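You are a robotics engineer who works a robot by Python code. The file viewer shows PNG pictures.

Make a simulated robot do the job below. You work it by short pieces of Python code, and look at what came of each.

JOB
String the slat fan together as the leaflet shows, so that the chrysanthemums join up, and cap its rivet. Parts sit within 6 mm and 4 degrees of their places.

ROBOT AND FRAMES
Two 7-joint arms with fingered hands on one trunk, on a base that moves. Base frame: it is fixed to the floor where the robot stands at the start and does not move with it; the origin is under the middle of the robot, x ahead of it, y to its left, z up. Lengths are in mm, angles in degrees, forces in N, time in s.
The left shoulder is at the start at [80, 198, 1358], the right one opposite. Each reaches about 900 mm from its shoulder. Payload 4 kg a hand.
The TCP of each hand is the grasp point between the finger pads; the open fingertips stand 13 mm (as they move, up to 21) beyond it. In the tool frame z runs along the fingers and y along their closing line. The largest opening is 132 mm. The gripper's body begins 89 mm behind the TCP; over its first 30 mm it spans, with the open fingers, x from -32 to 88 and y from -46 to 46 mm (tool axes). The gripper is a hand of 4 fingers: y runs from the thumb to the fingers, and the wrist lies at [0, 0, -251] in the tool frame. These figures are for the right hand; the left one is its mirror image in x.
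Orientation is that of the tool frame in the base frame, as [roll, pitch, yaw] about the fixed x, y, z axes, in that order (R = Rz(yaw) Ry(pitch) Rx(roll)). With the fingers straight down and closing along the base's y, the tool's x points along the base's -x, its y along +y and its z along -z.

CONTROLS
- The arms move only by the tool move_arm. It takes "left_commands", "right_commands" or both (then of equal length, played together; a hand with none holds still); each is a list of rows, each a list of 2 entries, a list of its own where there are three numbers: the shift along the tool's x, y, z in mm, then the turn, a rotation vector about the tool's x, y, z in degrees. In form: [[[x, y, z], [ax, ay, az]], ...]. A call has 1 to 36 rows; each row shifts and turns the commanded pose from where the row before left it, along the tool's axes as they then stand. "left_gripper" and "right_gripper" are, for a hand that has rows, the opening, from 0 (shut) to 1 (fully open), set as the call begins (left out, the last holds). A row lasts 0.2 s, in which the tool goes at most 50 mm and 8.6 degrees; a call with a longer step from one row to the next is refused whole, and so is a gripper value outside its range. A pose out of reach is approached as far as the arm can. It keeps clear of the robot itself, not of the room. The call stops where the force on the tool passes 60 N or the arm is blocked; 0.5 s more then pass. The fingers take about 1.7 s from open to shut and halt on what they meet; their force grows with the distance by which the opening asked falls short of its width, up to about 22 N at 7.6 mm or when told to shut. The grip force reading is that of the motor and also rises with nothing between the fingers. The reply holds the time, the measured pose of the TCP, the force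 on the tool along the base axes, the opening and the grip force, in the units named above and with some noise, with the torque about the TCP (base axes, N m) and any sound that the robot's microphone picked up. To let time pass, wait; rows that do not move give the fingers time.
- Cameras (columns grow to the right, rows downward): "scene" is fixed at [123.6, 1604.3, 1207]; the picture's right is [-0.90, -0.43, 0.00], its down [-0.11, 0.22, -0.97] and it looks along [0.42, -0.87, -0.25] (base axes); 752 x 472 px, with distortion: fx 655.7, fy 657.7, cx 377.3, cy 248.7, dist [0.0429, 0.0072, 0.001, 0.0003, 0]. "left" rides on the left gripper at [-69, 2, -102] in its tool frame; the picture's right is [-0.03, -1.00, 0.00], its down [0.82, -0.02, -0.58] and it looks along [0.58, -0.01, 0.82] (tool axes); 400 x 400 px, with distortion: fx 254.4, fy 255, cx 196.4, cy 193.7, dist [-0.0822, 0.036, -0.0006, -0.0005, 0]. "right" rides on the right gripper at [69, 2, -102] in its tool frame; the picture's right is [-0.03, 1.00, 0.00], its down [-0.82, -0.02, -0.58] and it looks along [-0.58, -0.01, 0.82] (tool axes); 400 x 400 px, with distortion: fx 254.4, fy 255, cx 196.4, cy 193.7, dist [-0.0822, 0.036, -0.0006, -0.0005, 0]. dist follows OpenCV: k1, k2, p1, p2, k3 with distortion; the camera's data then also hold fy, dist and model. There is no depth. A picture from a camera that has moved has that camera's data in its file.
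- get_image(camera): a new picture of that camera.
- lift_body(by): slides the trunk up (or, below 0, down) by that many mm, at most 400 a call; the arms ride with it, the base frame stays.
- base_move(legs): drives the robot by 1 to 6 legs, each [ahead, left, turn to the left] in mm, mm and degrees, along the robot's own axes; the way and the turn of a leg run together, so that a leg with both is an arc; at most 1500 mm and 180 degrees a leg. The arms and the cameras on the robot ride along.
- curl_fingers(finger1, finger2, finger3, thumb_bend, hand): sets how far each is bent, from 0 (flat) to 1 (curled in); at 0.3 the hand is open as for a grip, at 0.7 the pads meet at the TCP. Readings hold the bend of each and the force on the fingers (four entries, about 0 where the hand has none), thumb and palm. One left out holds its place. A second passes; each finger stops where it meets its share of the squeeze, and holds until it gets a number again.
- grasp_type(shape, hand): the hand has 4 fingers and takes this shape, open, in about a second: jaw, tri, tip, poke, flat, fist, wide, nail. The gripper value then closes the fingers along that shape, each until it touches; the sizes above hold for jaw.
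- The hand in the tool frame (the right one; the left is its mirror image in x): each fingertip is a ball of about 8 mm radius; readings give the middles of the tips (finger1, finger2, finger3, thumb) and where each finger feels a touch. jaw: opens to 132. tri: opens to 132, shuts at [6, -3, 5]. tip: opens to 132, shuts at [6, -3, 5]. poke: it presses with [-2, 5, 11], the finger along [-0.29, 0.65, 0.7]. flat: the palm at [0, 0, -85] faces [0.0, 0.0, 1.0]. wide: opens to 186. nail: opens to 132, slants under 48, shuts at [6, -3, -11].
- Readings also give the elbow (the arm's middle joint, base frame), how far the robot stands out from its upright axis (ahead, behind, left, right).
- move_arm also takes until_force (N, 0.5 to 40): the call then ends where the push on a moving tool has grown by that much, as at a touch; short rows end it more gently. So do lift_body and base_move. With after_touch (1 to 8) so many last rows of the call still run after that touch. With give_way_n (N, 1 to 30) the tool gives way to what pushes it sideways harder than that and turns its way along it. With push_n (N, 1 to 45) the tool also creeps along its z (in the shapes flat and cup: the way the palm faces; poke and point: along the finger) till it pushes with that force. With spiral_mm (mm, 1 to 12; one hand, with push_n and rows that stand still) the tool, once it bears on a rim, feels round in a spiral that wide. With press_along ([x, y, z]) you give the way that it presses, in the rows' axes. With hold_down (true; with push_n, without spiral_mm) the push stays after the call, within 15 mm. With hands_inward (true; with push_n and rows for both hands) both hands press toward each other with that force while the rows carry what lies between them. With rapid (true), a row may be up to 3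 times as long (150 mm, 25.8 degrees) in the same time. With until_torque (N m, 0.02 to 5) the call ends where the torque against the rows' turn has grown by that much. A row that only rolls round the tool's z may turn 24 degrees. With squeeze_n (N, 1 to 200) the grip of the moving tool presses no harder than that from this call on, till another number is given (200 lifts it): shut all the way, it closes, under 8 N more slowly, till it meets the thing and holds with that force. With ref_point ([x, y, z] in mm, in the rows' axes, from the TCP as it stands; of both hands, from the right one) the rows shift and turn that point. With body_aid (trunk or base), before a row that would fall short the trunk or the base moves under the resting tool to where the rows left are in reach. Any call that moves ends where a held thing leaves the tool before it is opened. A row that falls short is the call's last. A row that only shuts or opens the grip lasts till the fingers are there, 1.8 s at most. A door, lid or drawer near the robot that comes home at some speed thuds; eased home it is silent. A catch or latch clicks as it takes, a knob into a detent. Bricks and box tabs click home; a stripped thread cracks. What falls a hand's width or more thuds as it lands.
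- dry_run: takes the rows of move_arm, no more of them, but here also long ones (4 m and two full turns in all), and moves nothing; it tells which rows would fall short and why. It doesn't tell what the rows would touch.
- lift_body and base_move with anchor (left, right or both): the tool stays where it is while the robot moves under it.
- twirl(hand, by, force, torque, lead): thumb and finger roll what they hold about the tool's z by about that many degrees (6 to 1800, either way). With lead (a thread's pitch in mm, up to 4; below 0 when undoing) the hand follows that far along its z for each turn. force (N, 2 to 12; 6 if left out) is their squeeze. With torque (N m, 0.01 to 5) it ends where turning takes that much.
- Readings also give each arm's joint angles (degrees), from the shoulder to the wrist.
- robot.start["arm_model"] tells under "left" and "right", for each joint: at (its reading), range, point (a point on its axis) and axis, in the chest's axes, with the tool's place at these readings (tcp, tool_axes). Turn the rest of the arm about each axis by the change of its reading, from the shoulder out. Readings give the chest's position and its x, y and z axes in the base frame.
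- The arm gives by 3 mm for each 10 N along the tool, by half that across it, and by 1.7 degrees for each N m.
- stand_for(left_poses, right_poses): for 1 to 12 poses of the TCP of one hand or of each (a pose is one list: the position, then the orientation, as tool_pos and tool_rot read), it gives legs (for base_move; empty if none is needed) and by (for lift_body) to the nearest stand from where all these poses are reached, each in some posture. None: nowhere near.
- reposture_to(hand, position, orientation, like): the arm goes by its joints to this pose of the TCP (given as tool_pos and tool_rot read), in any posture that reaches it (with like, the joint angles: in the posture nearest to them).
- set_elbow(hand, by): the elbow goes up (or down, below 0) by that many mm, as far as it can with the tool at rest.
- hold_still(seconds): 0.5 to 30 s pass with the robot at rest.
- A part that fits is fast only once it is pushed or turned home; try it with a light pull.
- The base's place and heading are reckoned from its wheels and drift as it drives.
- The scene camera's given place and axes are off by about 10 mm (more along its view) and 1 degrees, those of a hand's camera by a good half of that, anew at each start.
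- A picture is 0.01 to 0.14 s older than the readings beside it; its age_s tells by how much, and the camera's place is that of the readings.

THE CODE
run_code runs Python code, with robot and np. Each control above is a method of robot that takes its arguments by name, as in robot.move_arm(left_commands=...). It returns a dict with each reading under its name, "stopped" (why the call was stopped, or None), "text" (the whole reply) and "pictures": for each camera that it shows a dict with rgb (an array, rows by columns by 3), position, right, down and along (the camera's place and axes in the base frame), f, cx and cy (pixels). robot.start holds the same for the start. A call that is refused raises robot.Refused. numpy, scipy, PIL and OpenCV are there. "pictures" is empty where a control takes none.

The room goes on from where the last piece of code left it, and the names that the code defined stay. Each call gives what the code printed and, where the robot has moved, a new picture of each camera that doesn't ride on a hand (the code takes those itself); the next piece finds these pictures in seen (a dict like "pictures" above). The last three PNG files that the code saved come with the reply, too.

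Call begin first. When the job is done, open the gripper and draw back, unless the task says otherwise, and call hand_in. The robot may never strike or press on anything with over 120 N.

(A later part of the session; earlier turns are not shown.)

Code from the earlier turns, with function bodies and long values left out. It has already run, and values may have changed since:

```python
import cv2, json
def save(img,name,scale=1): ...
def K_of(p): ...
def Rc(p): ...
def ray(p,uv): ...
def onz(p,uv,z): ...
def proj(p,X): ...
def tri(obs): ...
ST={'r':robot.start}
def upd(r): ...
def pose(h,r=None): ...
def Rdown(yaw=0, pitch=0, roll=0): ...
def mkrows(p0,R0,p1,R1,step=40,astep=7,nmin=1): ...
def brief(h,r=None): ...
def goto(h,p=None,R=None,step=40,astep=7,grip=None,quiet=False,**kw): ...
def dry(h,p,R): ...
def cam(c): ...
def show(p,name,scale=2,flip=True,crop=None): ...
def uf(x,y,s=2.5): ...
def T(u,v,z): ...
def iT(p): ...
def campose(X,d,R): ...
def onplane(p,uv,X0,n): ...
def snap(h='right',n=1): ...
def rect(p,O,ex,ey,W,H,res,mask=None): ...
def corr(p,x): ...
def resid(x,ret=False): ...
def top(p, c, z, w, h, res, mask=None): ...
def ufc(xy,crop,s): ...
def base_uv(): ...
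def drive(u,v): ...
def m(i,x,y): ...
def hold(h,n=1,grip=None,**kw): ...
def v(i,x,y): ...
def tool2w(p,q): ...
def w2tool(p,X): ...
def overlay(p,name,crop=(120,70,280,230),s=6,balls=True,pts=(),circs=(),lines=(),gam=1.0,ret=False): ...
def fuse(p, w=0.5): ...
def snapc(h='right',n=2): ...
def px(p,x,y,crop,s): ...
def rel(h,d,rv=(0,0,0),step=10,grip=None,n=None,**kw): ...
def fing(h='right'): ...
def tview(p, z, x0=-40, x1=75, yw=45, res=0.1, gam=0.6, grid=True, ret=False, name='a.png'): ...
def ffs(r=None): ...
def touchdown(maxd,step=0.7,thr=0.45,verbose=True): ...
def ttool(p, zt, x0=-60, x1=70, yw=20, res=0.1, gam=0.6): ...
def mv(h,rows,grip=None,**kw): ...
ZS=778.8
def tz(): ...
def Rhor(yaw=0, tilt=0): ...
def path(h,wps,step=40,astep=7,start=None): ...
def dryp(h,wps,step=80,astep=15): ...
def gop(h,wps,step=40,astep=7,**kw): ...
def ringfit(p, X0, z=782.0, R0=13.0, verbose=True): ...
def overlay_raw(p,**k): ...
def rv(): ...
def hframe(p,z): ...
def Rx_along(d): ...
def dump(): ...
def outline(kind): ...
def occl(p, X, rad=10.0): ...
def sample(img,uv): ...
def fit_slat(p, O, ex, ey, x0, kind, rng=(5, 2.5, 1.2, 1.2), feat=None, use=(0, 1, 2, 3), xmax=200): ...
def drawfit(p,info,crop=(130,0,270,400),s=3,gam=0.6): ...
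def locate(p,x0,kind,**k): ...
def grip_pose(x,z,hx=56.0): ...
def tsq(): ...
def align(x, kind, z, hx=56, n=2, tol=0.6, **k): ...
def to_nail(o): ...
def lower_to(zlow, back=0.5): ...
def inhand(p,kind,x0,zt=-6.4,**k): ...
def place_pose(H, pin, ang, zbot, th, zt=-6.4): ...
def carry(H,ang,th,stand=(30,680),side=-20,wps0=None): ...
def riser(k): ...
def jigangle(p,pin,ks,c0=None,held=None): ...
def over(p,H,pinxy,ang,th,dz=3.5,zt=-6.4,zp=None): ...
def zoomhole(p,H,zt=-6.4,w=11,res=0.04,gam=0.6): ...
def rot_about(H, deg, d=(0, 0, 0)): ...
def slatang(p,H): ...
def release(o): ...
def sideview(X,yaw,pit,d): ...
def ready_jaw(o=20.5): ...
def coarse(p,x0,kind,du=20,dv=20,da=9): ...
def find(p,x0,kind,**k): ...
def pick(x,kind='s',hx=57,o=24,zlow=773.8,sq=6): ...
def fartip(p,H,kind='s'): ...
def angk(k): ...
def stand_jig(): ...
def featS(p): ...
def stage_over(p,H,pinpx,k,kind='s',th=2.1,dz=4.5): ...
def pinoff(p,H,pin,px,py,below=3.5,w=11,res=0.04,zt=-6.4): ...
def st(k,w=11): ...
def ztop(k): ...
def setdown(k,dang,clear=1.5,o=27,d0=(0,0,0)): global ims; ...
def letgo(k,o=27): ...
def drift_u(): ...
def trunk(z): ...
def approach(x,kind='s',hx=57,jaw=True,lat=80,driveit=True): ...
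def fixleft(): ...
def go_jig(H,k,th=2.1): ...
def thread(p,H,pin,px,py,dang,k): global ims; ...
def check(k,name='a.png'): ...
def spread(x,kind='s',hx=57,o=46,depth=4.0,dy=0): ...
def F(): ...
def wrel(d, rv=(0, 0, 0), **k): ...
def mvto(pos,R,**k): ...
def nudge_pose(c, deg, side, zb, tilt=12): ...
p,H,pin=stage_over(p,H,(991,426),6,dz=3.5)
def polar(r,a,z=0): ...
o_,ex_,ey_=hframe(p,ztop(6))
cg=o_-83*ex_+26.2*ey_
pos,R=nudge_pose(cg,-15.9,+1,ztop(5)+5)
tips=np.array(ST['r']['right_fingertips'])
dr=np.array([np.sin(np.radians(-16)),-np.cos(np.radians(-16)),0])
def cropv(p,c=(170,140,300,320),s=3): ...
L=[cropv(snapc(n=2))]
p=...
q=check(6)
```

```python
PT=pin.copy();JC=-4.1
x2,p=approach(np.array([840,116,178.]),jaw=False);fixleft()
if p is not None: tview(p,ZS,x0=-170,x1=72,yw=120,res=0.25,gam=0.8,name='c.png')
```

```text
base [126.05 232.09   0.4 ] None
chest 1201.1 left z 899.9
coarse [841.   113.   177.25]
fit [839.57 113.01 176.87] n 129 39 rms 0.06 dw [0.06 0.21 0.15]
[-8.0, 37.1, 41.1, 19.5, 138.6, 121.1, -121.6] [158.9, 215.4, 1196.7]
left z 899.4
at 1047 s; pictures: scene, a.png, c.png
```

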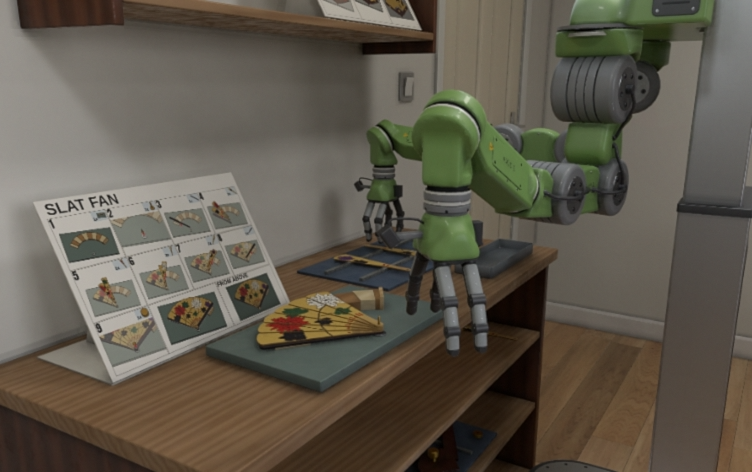

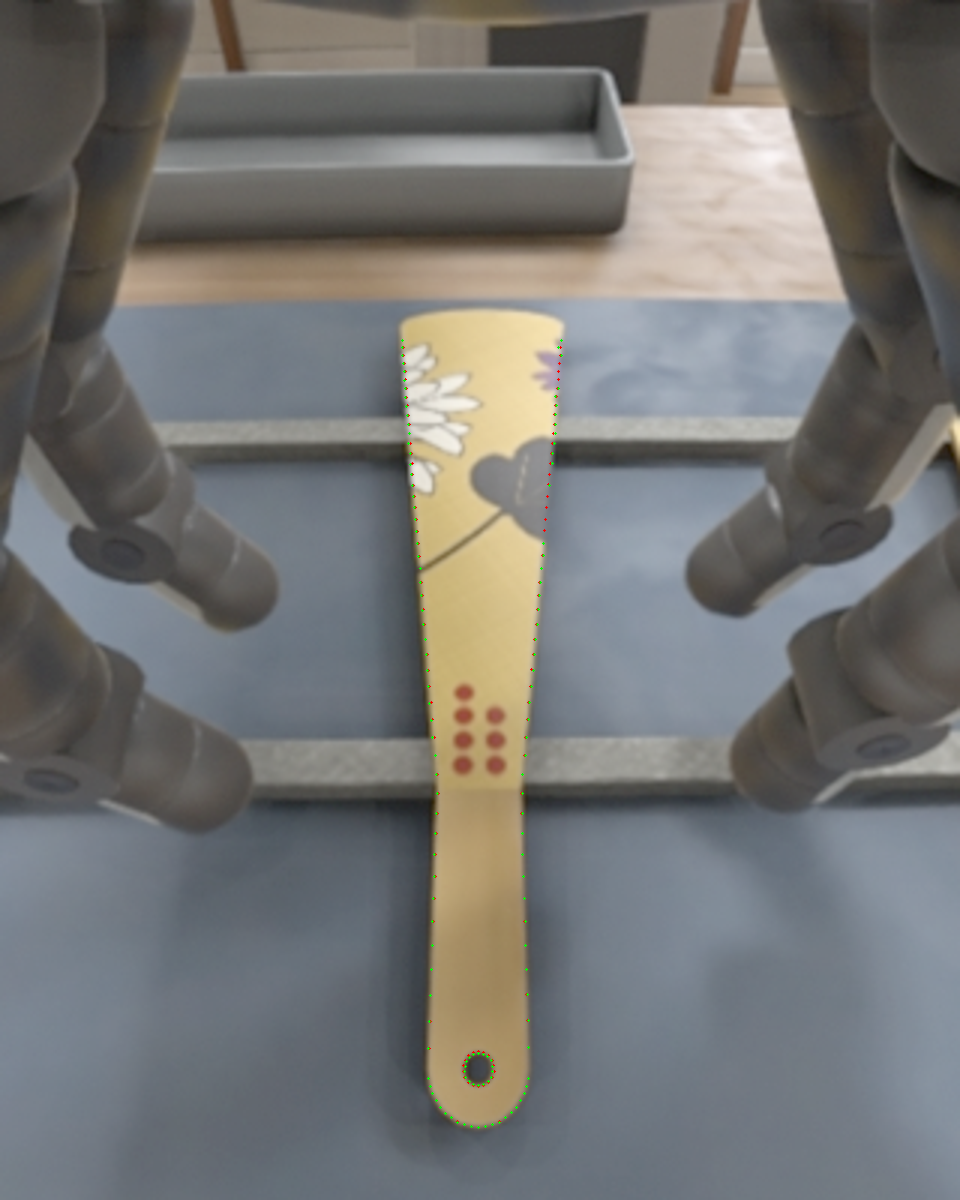

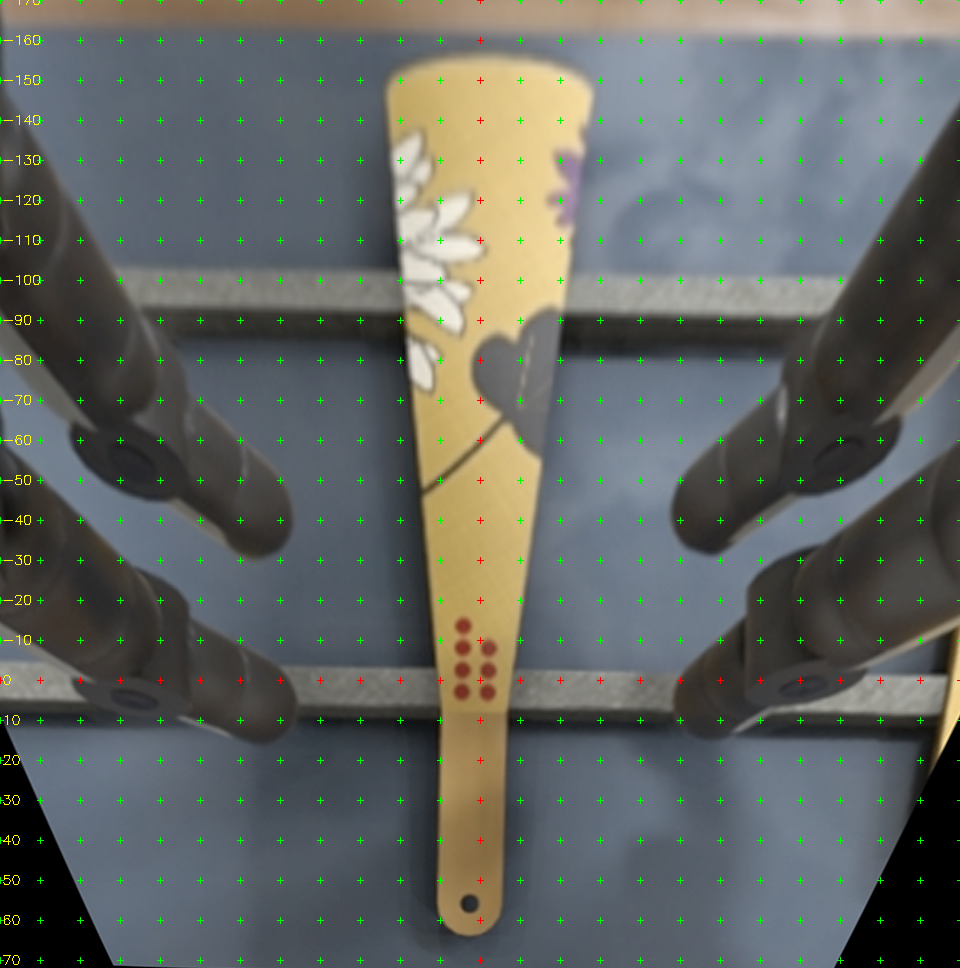

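```python
H,p,info=pick(x2)
save(drawfit(p,info,crop=(40,0,360,400)),'a.png')
```

```text
fit [839.57 112.82 176.75] n 123 39 rms 0.06 dw [0.07 0.25 0.13]
  corr [-1.22  1.94 30.3 ] [-0.03  0.31  1.36]
fit [839.91 113.54 176.77] n 124 39 rms 0.07 dw [-0.01  0.18  0.19]
  corr [ 0.46  0.02 -1.37] [ 0.11 -0.32  0.03]
fit [839.55 112.07 176.75] n 124 39 rms 0.04 dw [0.03 0.18 0.15]
  corr [0.31 0.52 0.55] [-0.21  0.01  0.03]
  lowered to 773.8 hit False
  tp [783.45 116.45 770.1 ] ff [0.  0.  0.1 0.1 0.1 0. ] open 24.1 touch None
  z 770.4821680708399
fit [840.3  112.86 176.71] n 121 39 rms 0.05 dw [0.03 0.16 0.16]
  slat in tool [57.12  0.33 -8.34]
  tp [783.51 116.76 771.1 ] ff [4.2 5.6 5.7 0.1 2.5 0. ] open 14.9 touch [[18.3, 6.7, -6.0], [-19.5, 11.0, -6.4], [-18.8, -11.9, -6.3], [21.2, -8.9, -5.9]]
t 1062.1
  tp [781.88 115.25 782.3 ] ff [4.6 5.7 6.9 0.  2.6 0. ] open 14.3 touch [[17.4, 7.2, -6.2], [-19.7, 10.3, -5.8], [-19.8, -12.6, -5.6], [21.2, -8.8, -4.7]]
in hand [ 56.54  -1.88 179.23] n 103 39 rms 0.05 dw [0.07 0.13 0.11]
at 1063 s; pictures: scene, a.png
```

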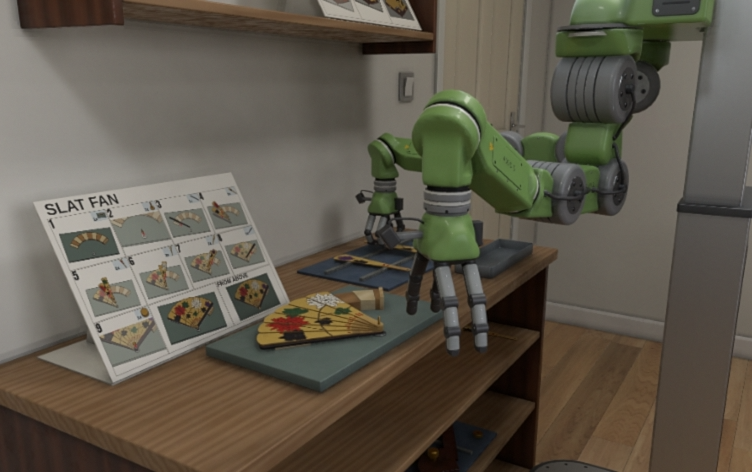

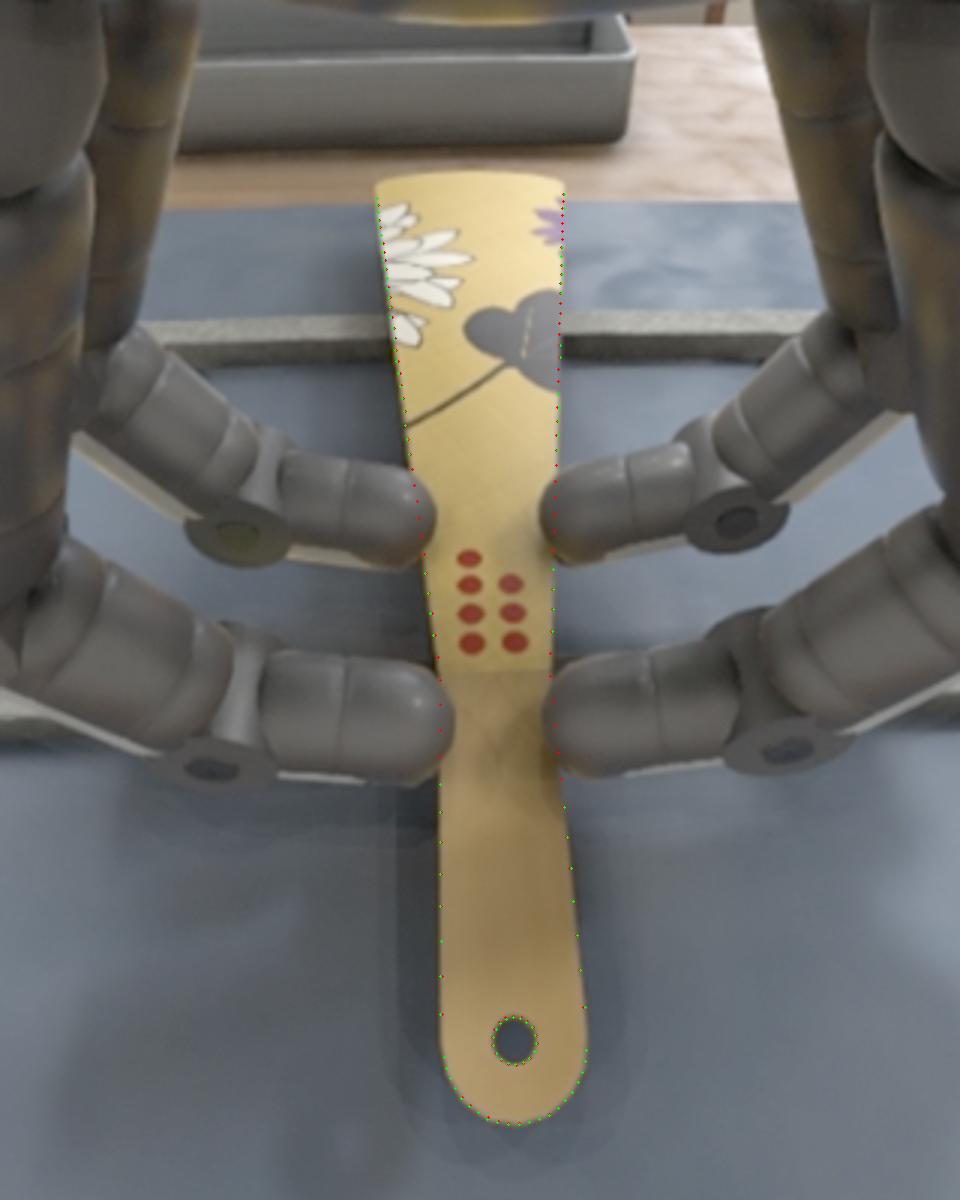

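```python
p=go_jig(H,7)
```

```text
tp [629.24 197.36 844.  ] ff [5.  7.3 9.3 0.  2.  0. ] open 13.9 touch [[18.4, 7.2, -5.0], [-18.4, 10.7, -4.7], [-20.6, -11.7, -4.7], [22.4, -9.1, -4.9]]
base [ 38.18 656.45  -0.5 ] None
  tp [547.43 647.04 819.  ] ff [5.6 8.6 9.1 0.1 2.4 0.1] open 13.8 touch [[18.1, 7.0, -5.0], [-20.0, 11.2, -5.2], [-19.6, -10.2, -5.1], [21.8, -9.9, -4.2]]
t 1075.4
at 1075 s; pictures: scene, b.png, a.png
```

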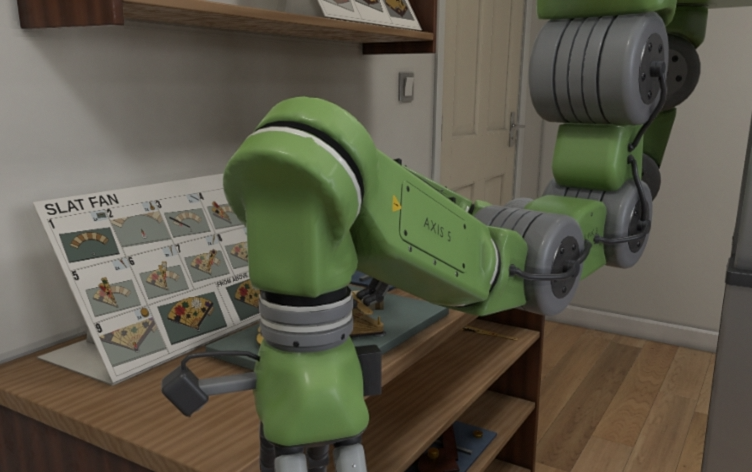

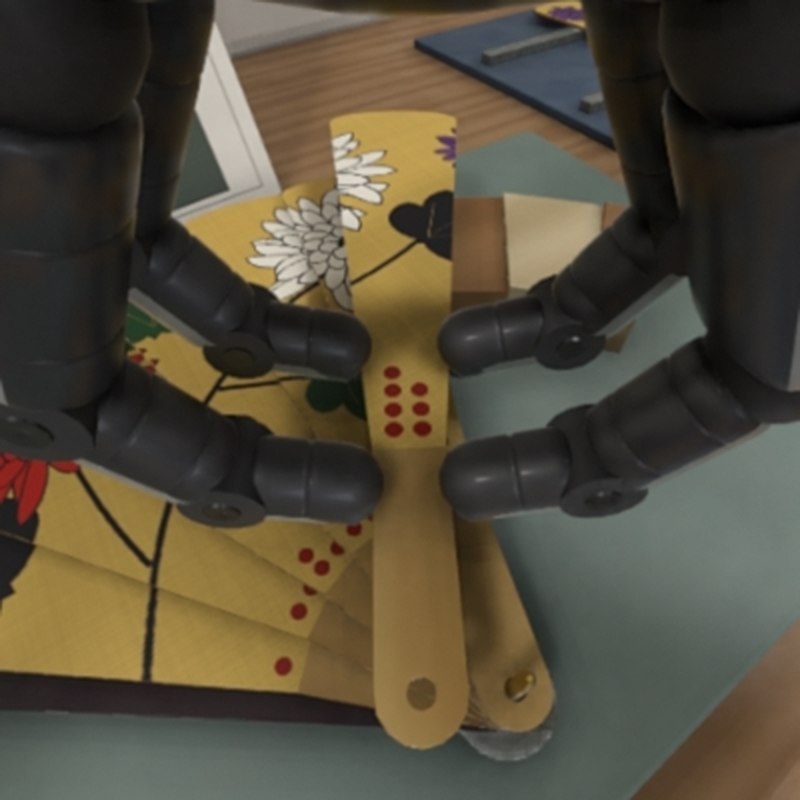

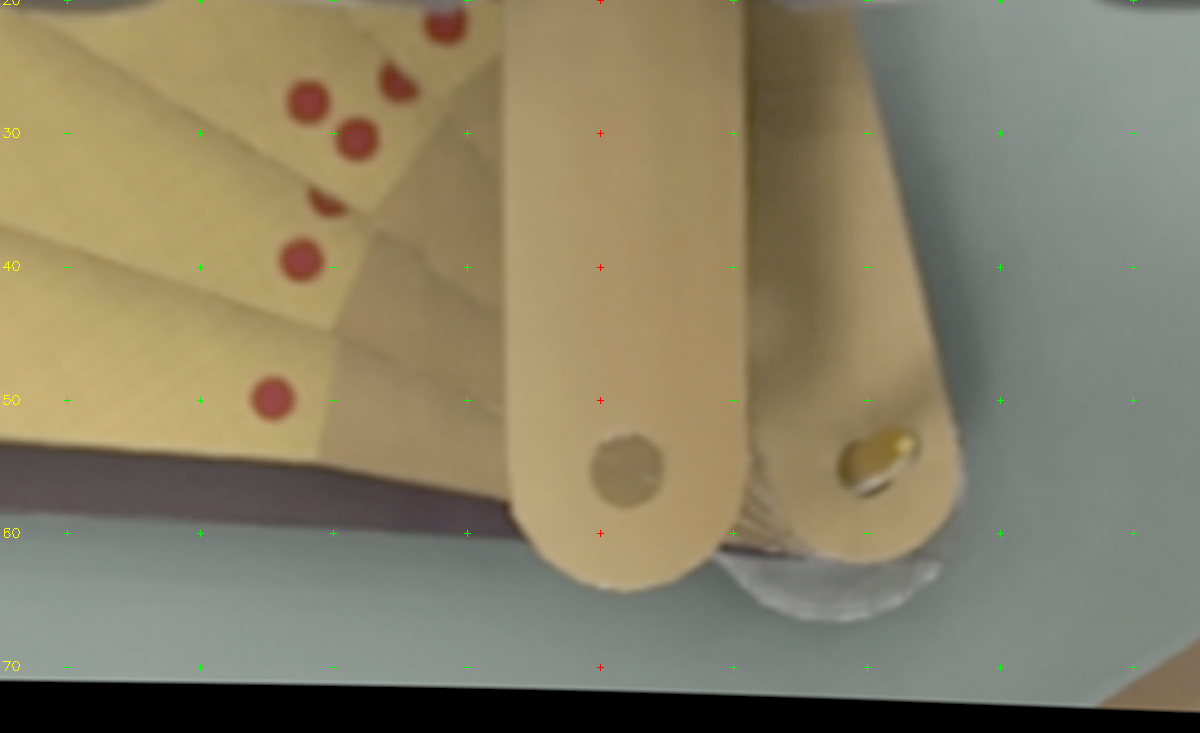

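```python
p,H,pin=stage_over(p,H,(904,441),7,dz=3.5)
```

```text
in hand [ 56.5   -1.64 179.33] n 87 39 rms 0.05 dw [0.   0.05 0.11]
move [ -3.42 -21.07   6.85] [ 0.09  0.24 -0.09]
  tp [536.24 626.52 810.8 ] ff [5.8 8.5 9.6 0.1 2.4 0. ] open 13.9 touch [[18.1, 7.2, -4.7], [-20.2, 11.7, -4.5], [-19.9, -11.4, -5.0], [21.7, -9.1, -4.6]]
slat -36.43 jig [(8, 17, np.float64(-4.6), np.float64(5.1)), (9, 14, np.float64(-4.25), np.float64(2.6)), (10, 10, np.float64(-4.35), np.float64(6.6))] pin in tool [56.34 -0.07 -1.15] t 1077.9
at 1078 s; pictures: scene, a.png, b.png
```

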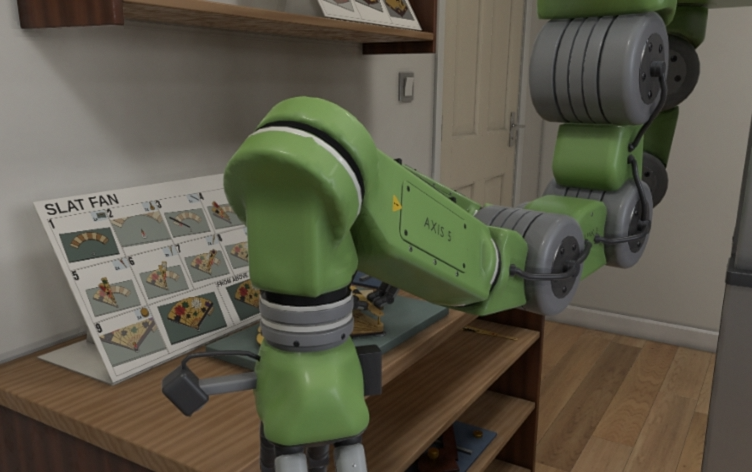

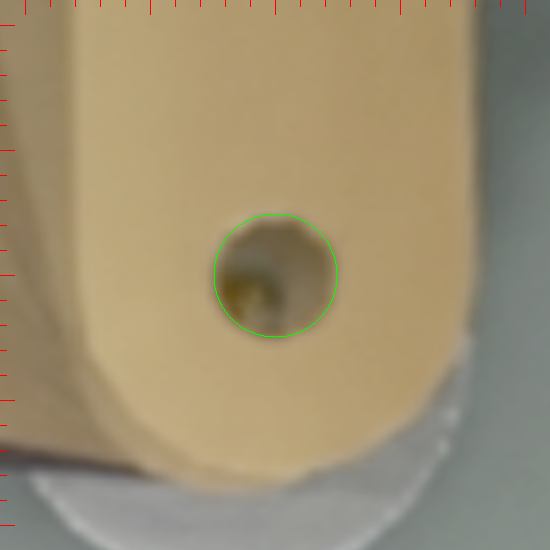

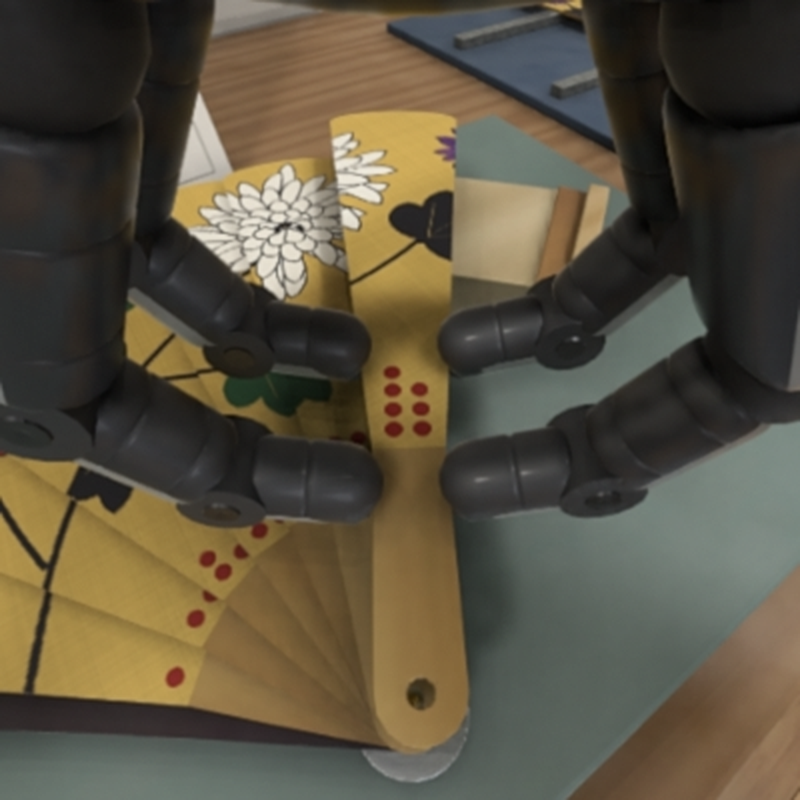

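```python
p=thread(p,H,pin,245,300,0.0,7)
```

```text
pin offset [0.13 1.06]
  tp [535.83 628.28 808.2 ] ff [5.7 8.4 9.6 0.  2.4 0. ] open 13.9 touch [[17.9, 8.0, -5.6], [-19.4, 11.1, -5.4], [-19.1, -11.0, -5.5], [21.8, -9.6, -5.4]]
slat -36.43 jig [(8, 17, -4.25, 4.7), (9, 16, -4.2, 2.7), (10, 12, -4.25, 6.9)] pin [54.93 -1.54 -4.55] F [0.0, -0.05, 0.03] t 1080.2
  tp [536.05 628.92 803.5 ] ff [5.7 8.4 9.7 0.  2.3 0. ] open 13.9 touch [[18.2, 6.3, -5.0], [-21.0, 11.2, -5.0], [-19.8, -11.6, -5.1], [22.1, -9.4, -5.0]]
slat -36.4 jig [(8, 17, -4.3, 6.4), (9, 17, -4.15, 2.8), (10, 13, -4.25, 6.7)] pin [55.44 -2.05 -8.92] F [0.2, 0.03, 0.09] t 1082.0
at 1082 s; pictures: scene, a.png, b.png
```

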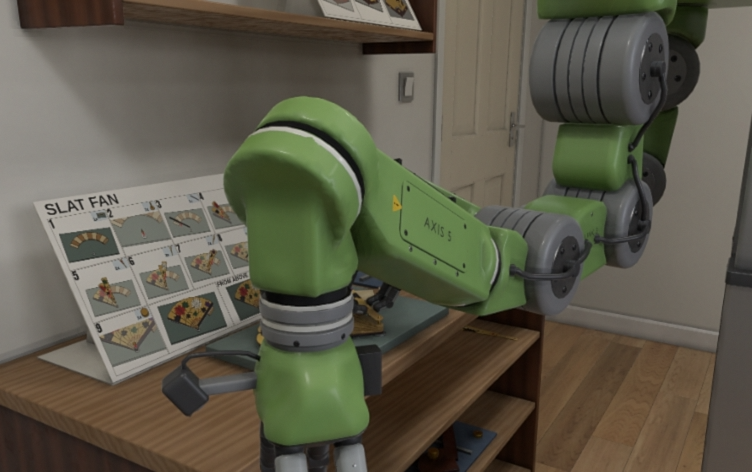

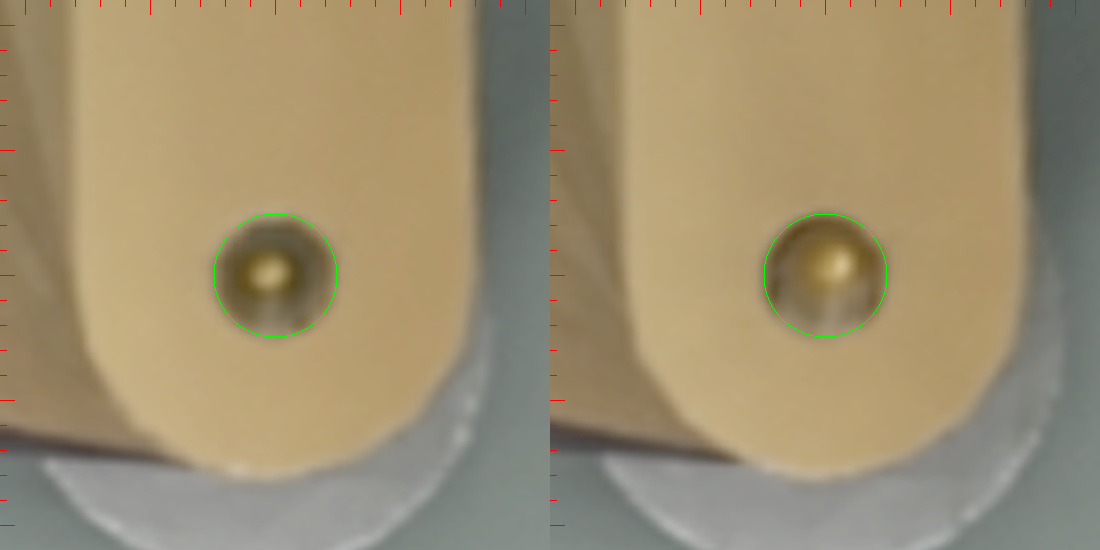

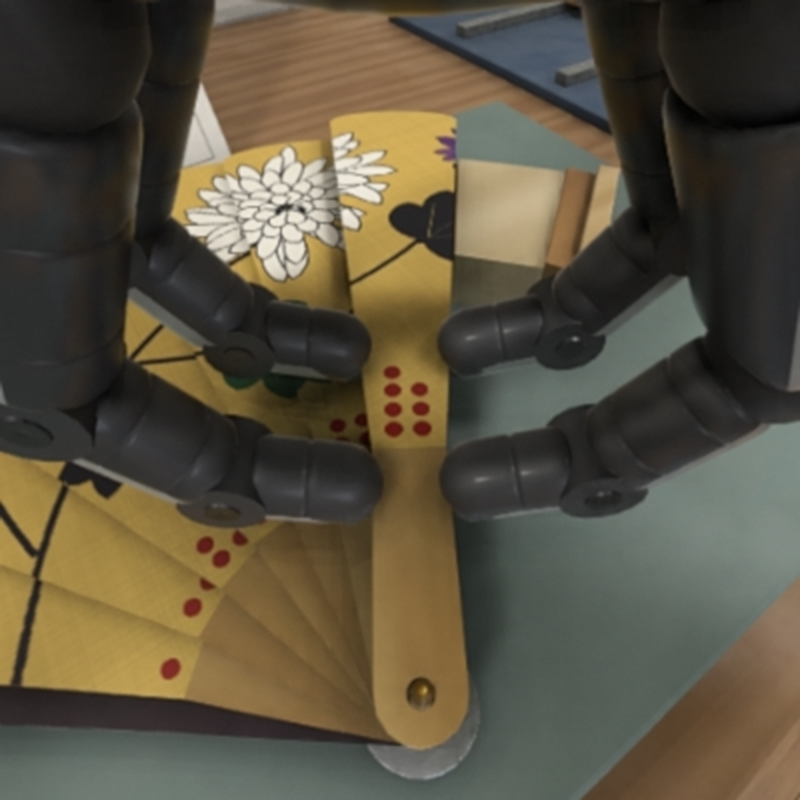

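```python
p=setdown(7,0.0,clear=2.0,d0=(0,0,0));p=letgo(7)
q=check(7,name='c.png')
```

```text
tp [536.86 628.91 801.4 ] ff [5.8 8.3 9.6 0.  2.6 0.1] open 13.8 touch [[18.1, 7.2, -5.3], [-19.7, 11.4, -5.9], [-19.7, -11.1, -4.7], [21.8, -9.6, -6.0]]
slat -36.39 jig [(8, 17, -4.4, 7.0), (9, 17, -4.25, 2.8), (10, 14, -4.35, 6.9)] pin [ 55.72  -1.9  -11.59] F [0.36, -0.09, 0.02] t 1084.7
  tp [535.5  627.64 798.3 ] ff [5.9 8.5 9.9 0.  2.6 0.1] open 13.8 touch [[18.3, 7.1, -4.7], [-19.9, 10.5, -5.5], [-20.9, -12.0, -4.7], [21.7, -9.1, -5.4]]
slat -36.44 jig [(8, 17, -4.75, 6.8), (9, 17, -4.55, 2.9), (10, 16, -4.65, 6.9)] pin [ 55.32  -0.68 -13.92] F [-0.32, 0.13, 0.11] t 1086.5
  tp [535.5  627.64 798.4 ] ff [0.1 0.  0.  0.  0.  0.1] open 26.6 touch None
  tp [535.5  627.64 798.4 ] ff [0.1 0.  0.  0.  0.  0. ] open 26.6 touch None
slat -36.44 jig [(8, 17, -4.7, 7.9), (9, 17, -4.55, 2.7), (10, 17, -4.65, 6.8)] pin [ 55.33  -0.68 -13.86] F [-0.18, 0.06, -0.18] t 1089.4
tcp [563.28 588.18 851.37]
jig [(8, 17, np.float64(-4.55), np.float64(7.0)), (9, 17, np.float64(-4.45), np.float64(3.6)), (10, 15, np.float64(-4.5), np.float64(6.3))]
at 1095 s; pictures: scene, b.png, a.png, c.png
```

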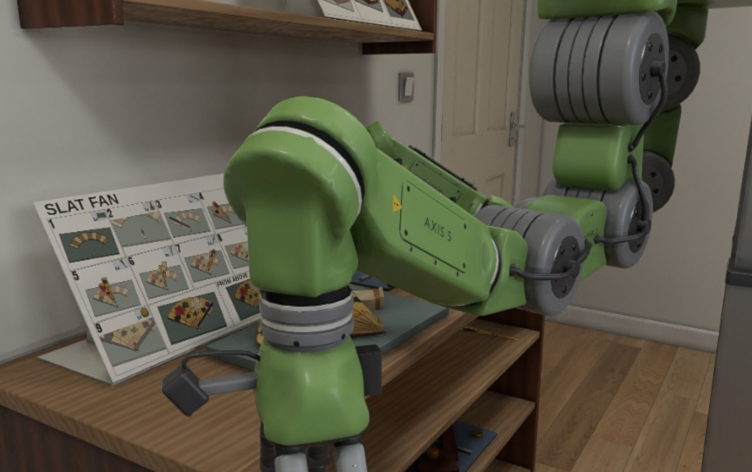

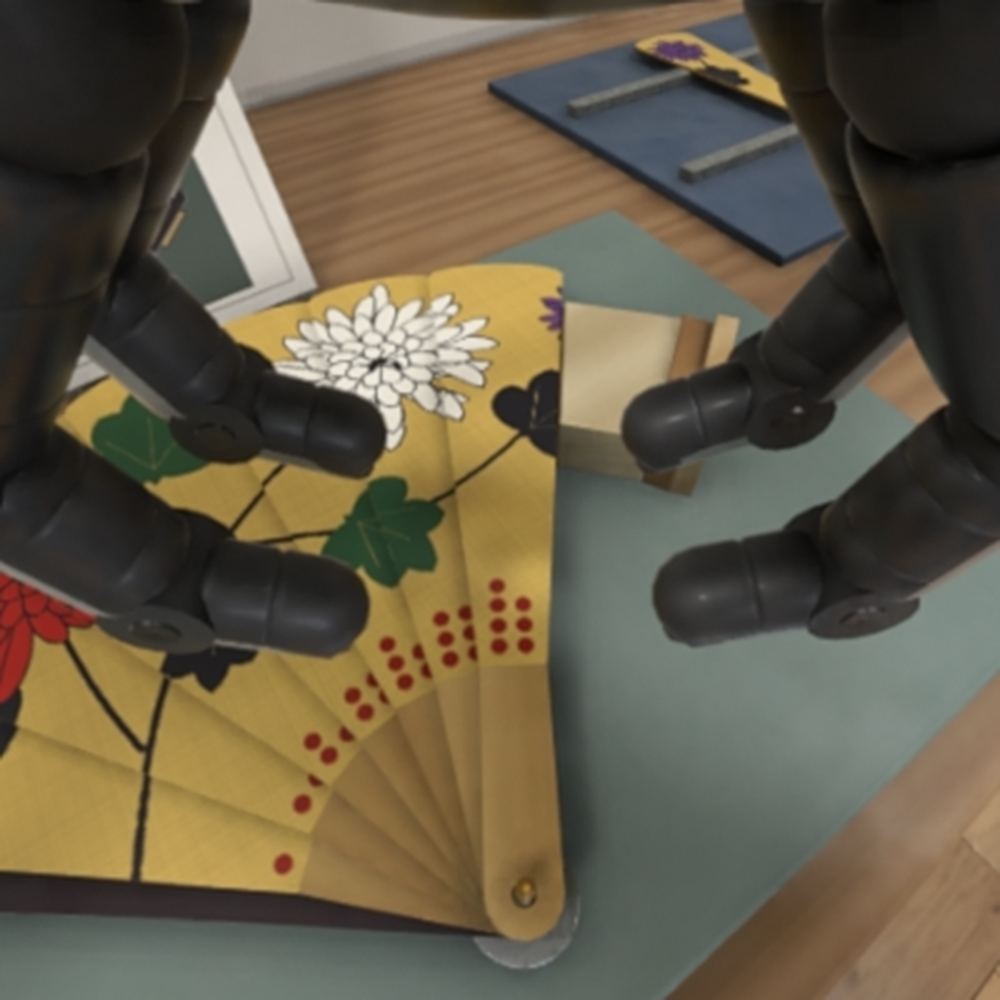

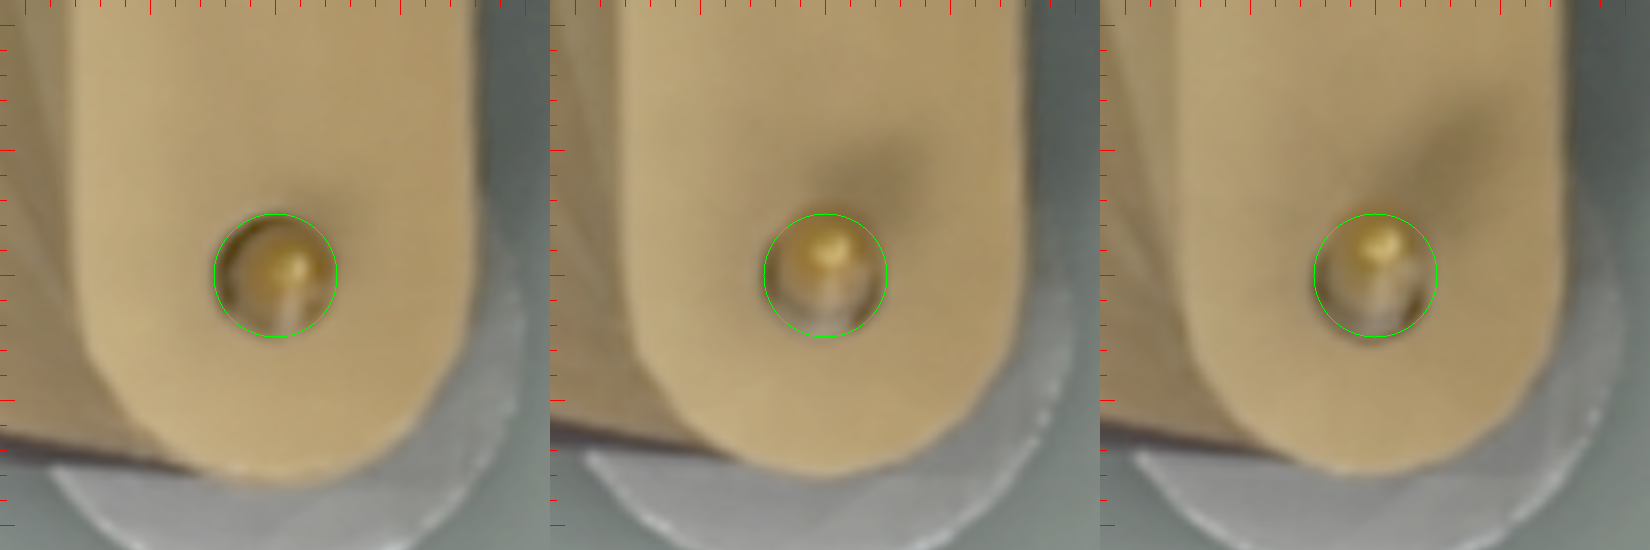

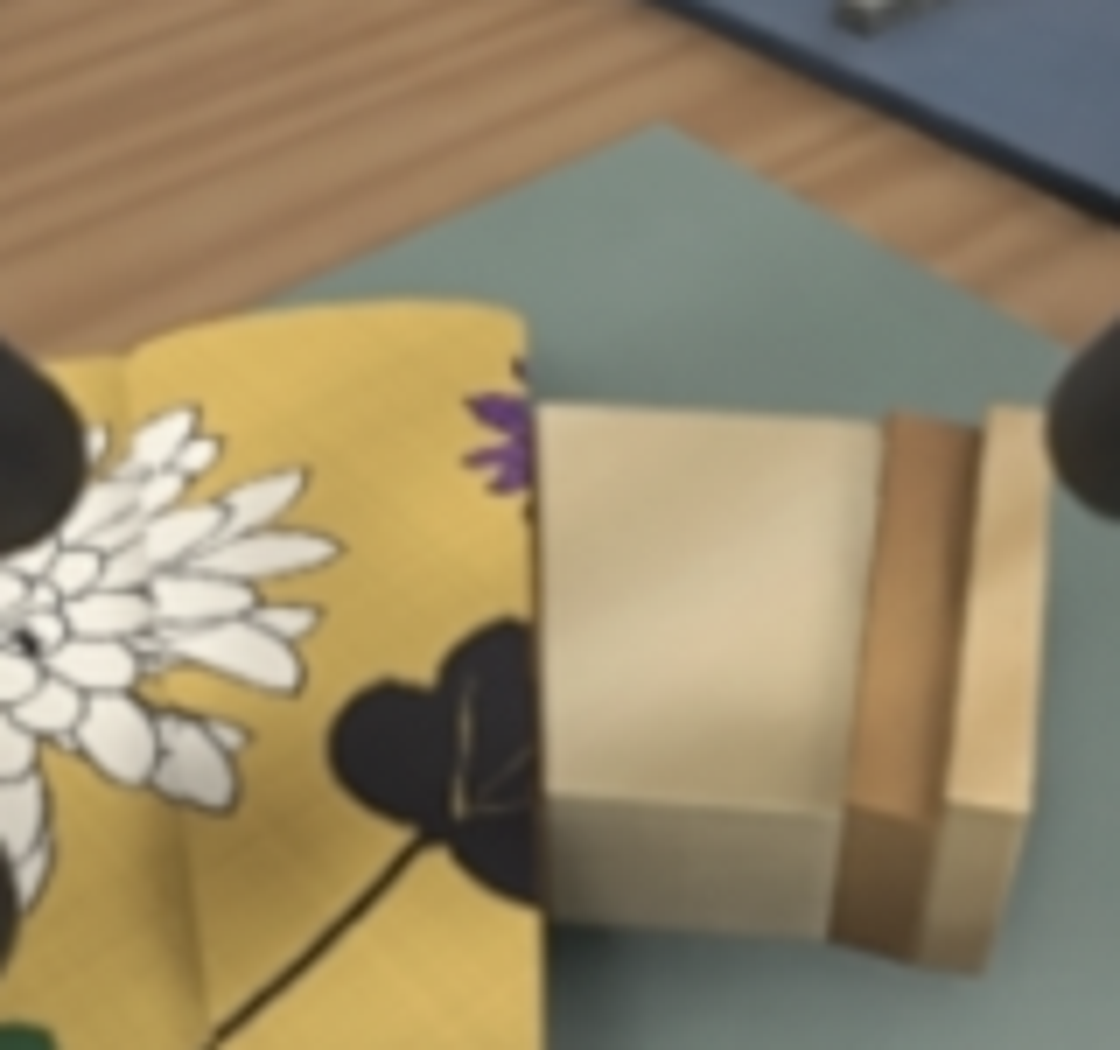

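```python
PT=pin.copy();JC=-4.5
x2,p=approach(np.array([634,266,-4.]),jaw=False);fixleft()
if p is not None: tview(p,ZS,x0=-170,x1=72,yw=120,res=0.25,gam=0.8,name='c.png')
```

```text
base [ 99.1  468.07  -0.2 ] None
chest 1252.1 left z 940.4
coarse [632.  264.   -5.5]
fit [633.36 263.3   -5.2 ] n 127 39 rms 0.05 dw [0.01 0.24 0.18]
[0.9, 16.1, 38.1, 50.4, 131.8, 132.0, 44.8] [159.0, 452.4, 1255.2]
left z 940.1
at 1103 s; pictures: scene, a.png, c.png
```

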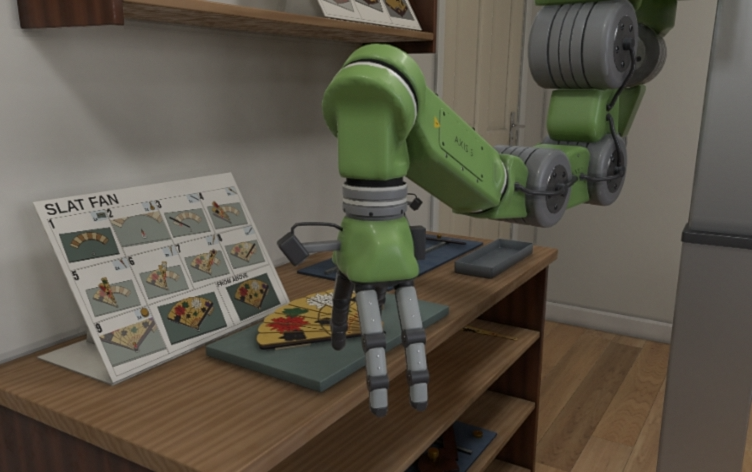

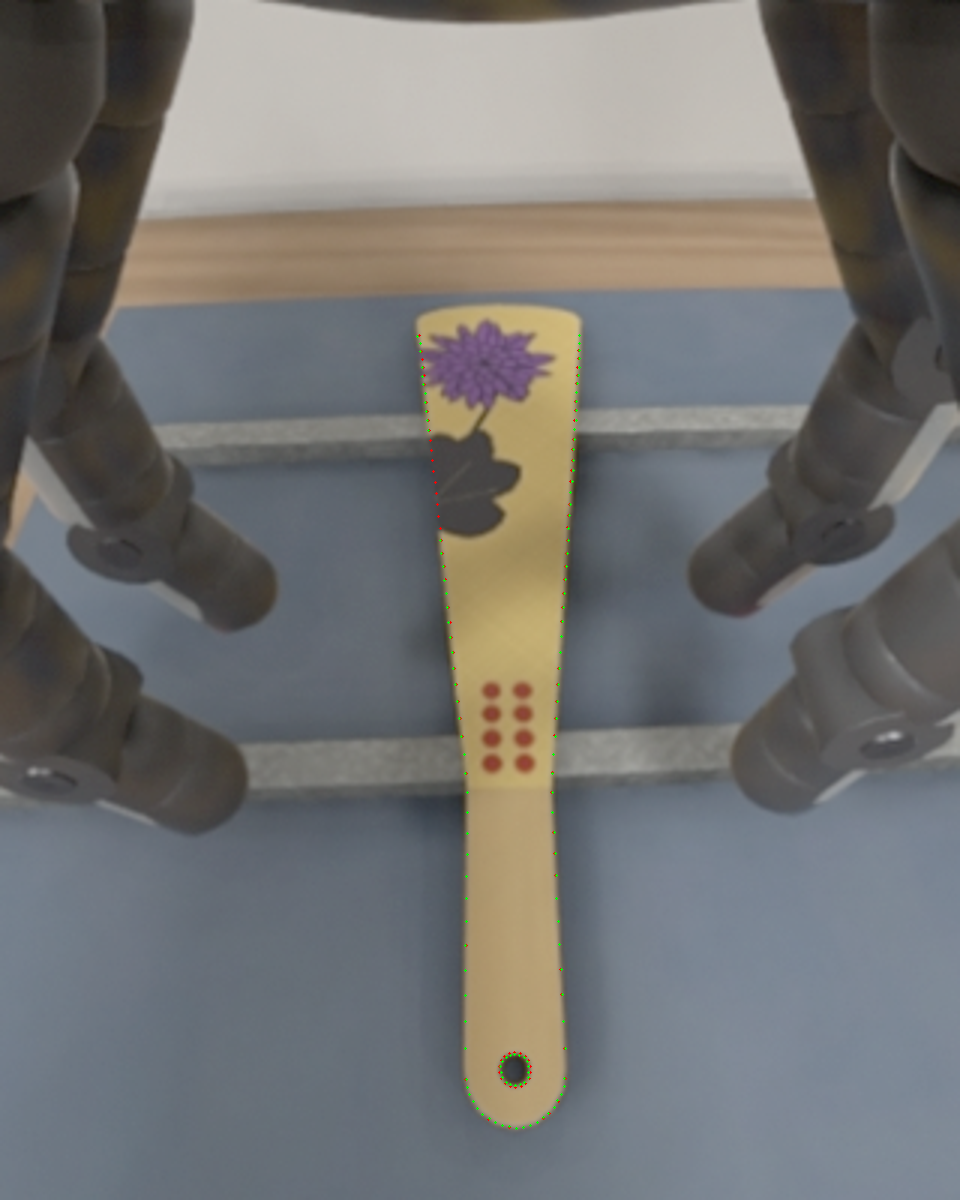

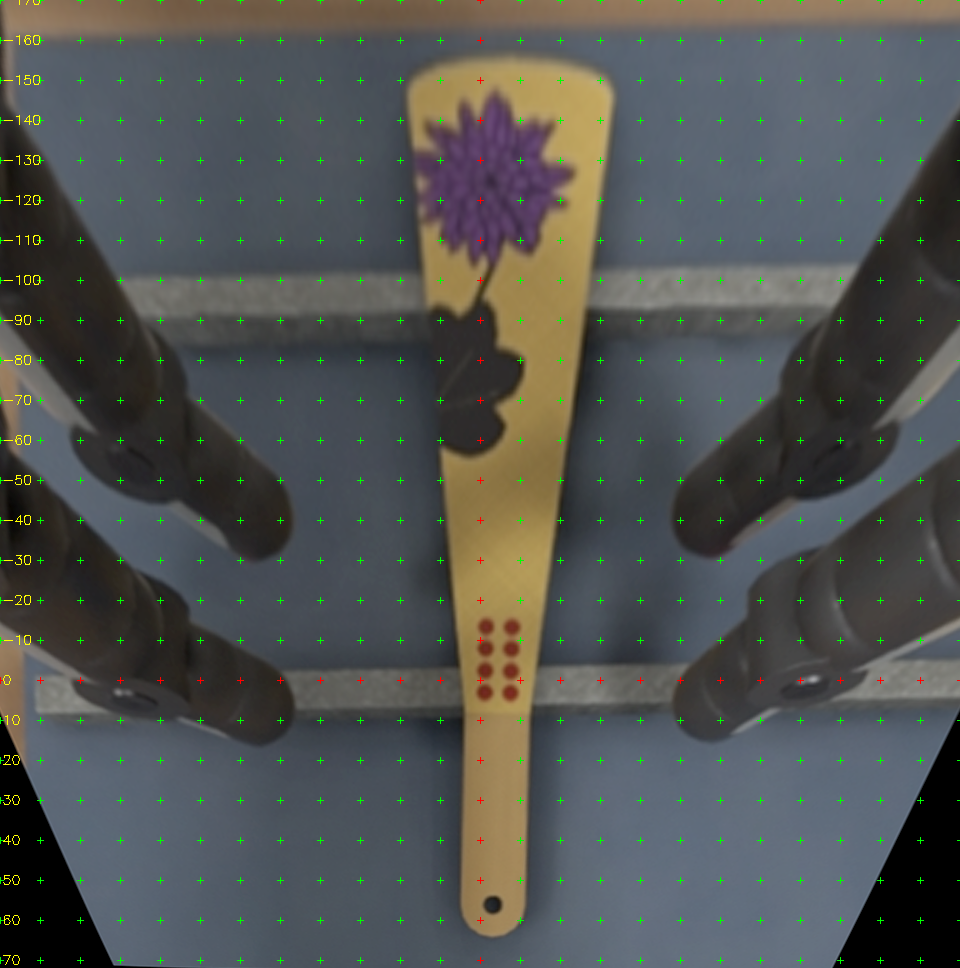

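```python
H,p,info=pick(x2)
save(drawfit(p,info,crop=(40,0,360,400)),'a.png')
```

```text
fit [633.9  262.93  -5.26] n 118 39 rms 0.05 dw [-0.    0.24  0.19]
  corr [-1.04 -4.19 28.9 ] [0.   0.13 1.27]
fit [634.22 262.49  -5.17] n 119 39 rms 0.06 dw [-0.03  0.18  0.19]
  corr [0.29 0.61 0.1 ] [ 0.11  0.08 -0.08]
  lowered to 773.8 hit False
  tp [689.73 257.78 769.7 ] ff [0.  0.1 0.  0.1 0.  0. ] open 23.9 touch None
  z 769.7783066959535
fit [633.18 262.64  -5.13] n 120 39 rms 0.06 dw [-0.04  0.17  0.2 ]
  slat in tool [57.71 -0.13 -9.1 ]
  tp [691.06 257.54 771.7 ] ff [4.1 5.8 7.  0.1 1.5 0. ] open 14.5 touch [[17.7, 7.4, -5.3], [-20.4, 11.6, -6.3], [-18.5, -11.1, -6.2], [20.8, -8.8, -5.5]]
t 1117.7
  tp [691.19 256.55 782.1 ] ff [3.7 6.1 9.5 0.  1.6 0. ] open 14.2 touch [[16.0, 6.4, -5.2], [-20.0, 11.4, -4.9], [-19.5, -11.1, -4.6], [21.7, -8.9, -4.6]]
in hand [ 57.03  -2.59 178.16] n 105 39 rms 0.05 dw [0.05 0.11 0.12]
at 1119 s; pictures: scene, a.png
```

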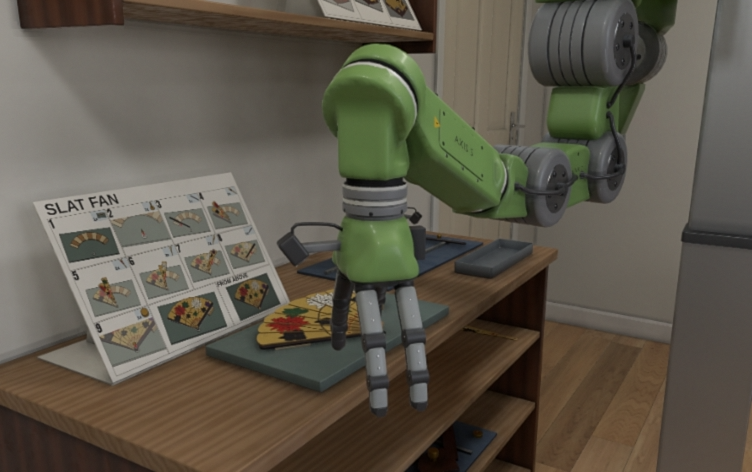

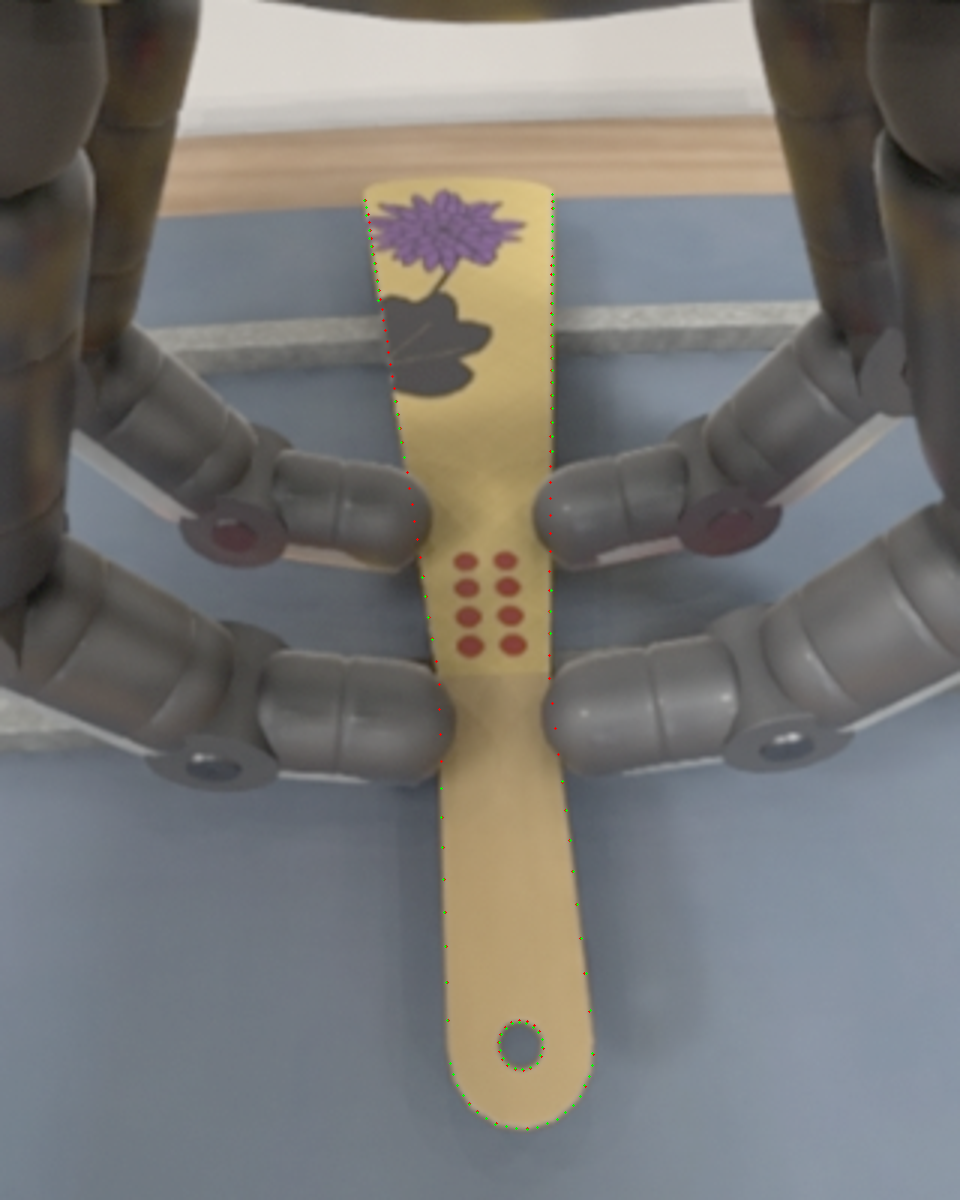

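```python
p=go_jig(H,8)
```

```text
tp [594.05 425.67 845.4 ] ff [3.8 6.6 8.5 0.  1.6 0. ] open 14.1 touch [[17.4, 7.2, -5.3], [-20.2, 11.2, -5.0], [-20.2, -11.0, -4.9], [22.6, -9.1, -5.1]]
base [ 35.97 660.51   0.1 ] None
  tp [545.14 630.33 818.1 ] ff [4.2 6.4 9.3 0.1 1.9 0. ] open 14.1 touch [[17.4, 7.7, -5.3], [-20.6, 11.5, -5.0], [-20.4, -11.5, -4.7], [23.1, -9.0, -4.6]]
t 1125.2
at 1125 s; pictures: scene, b.png, a.png
```

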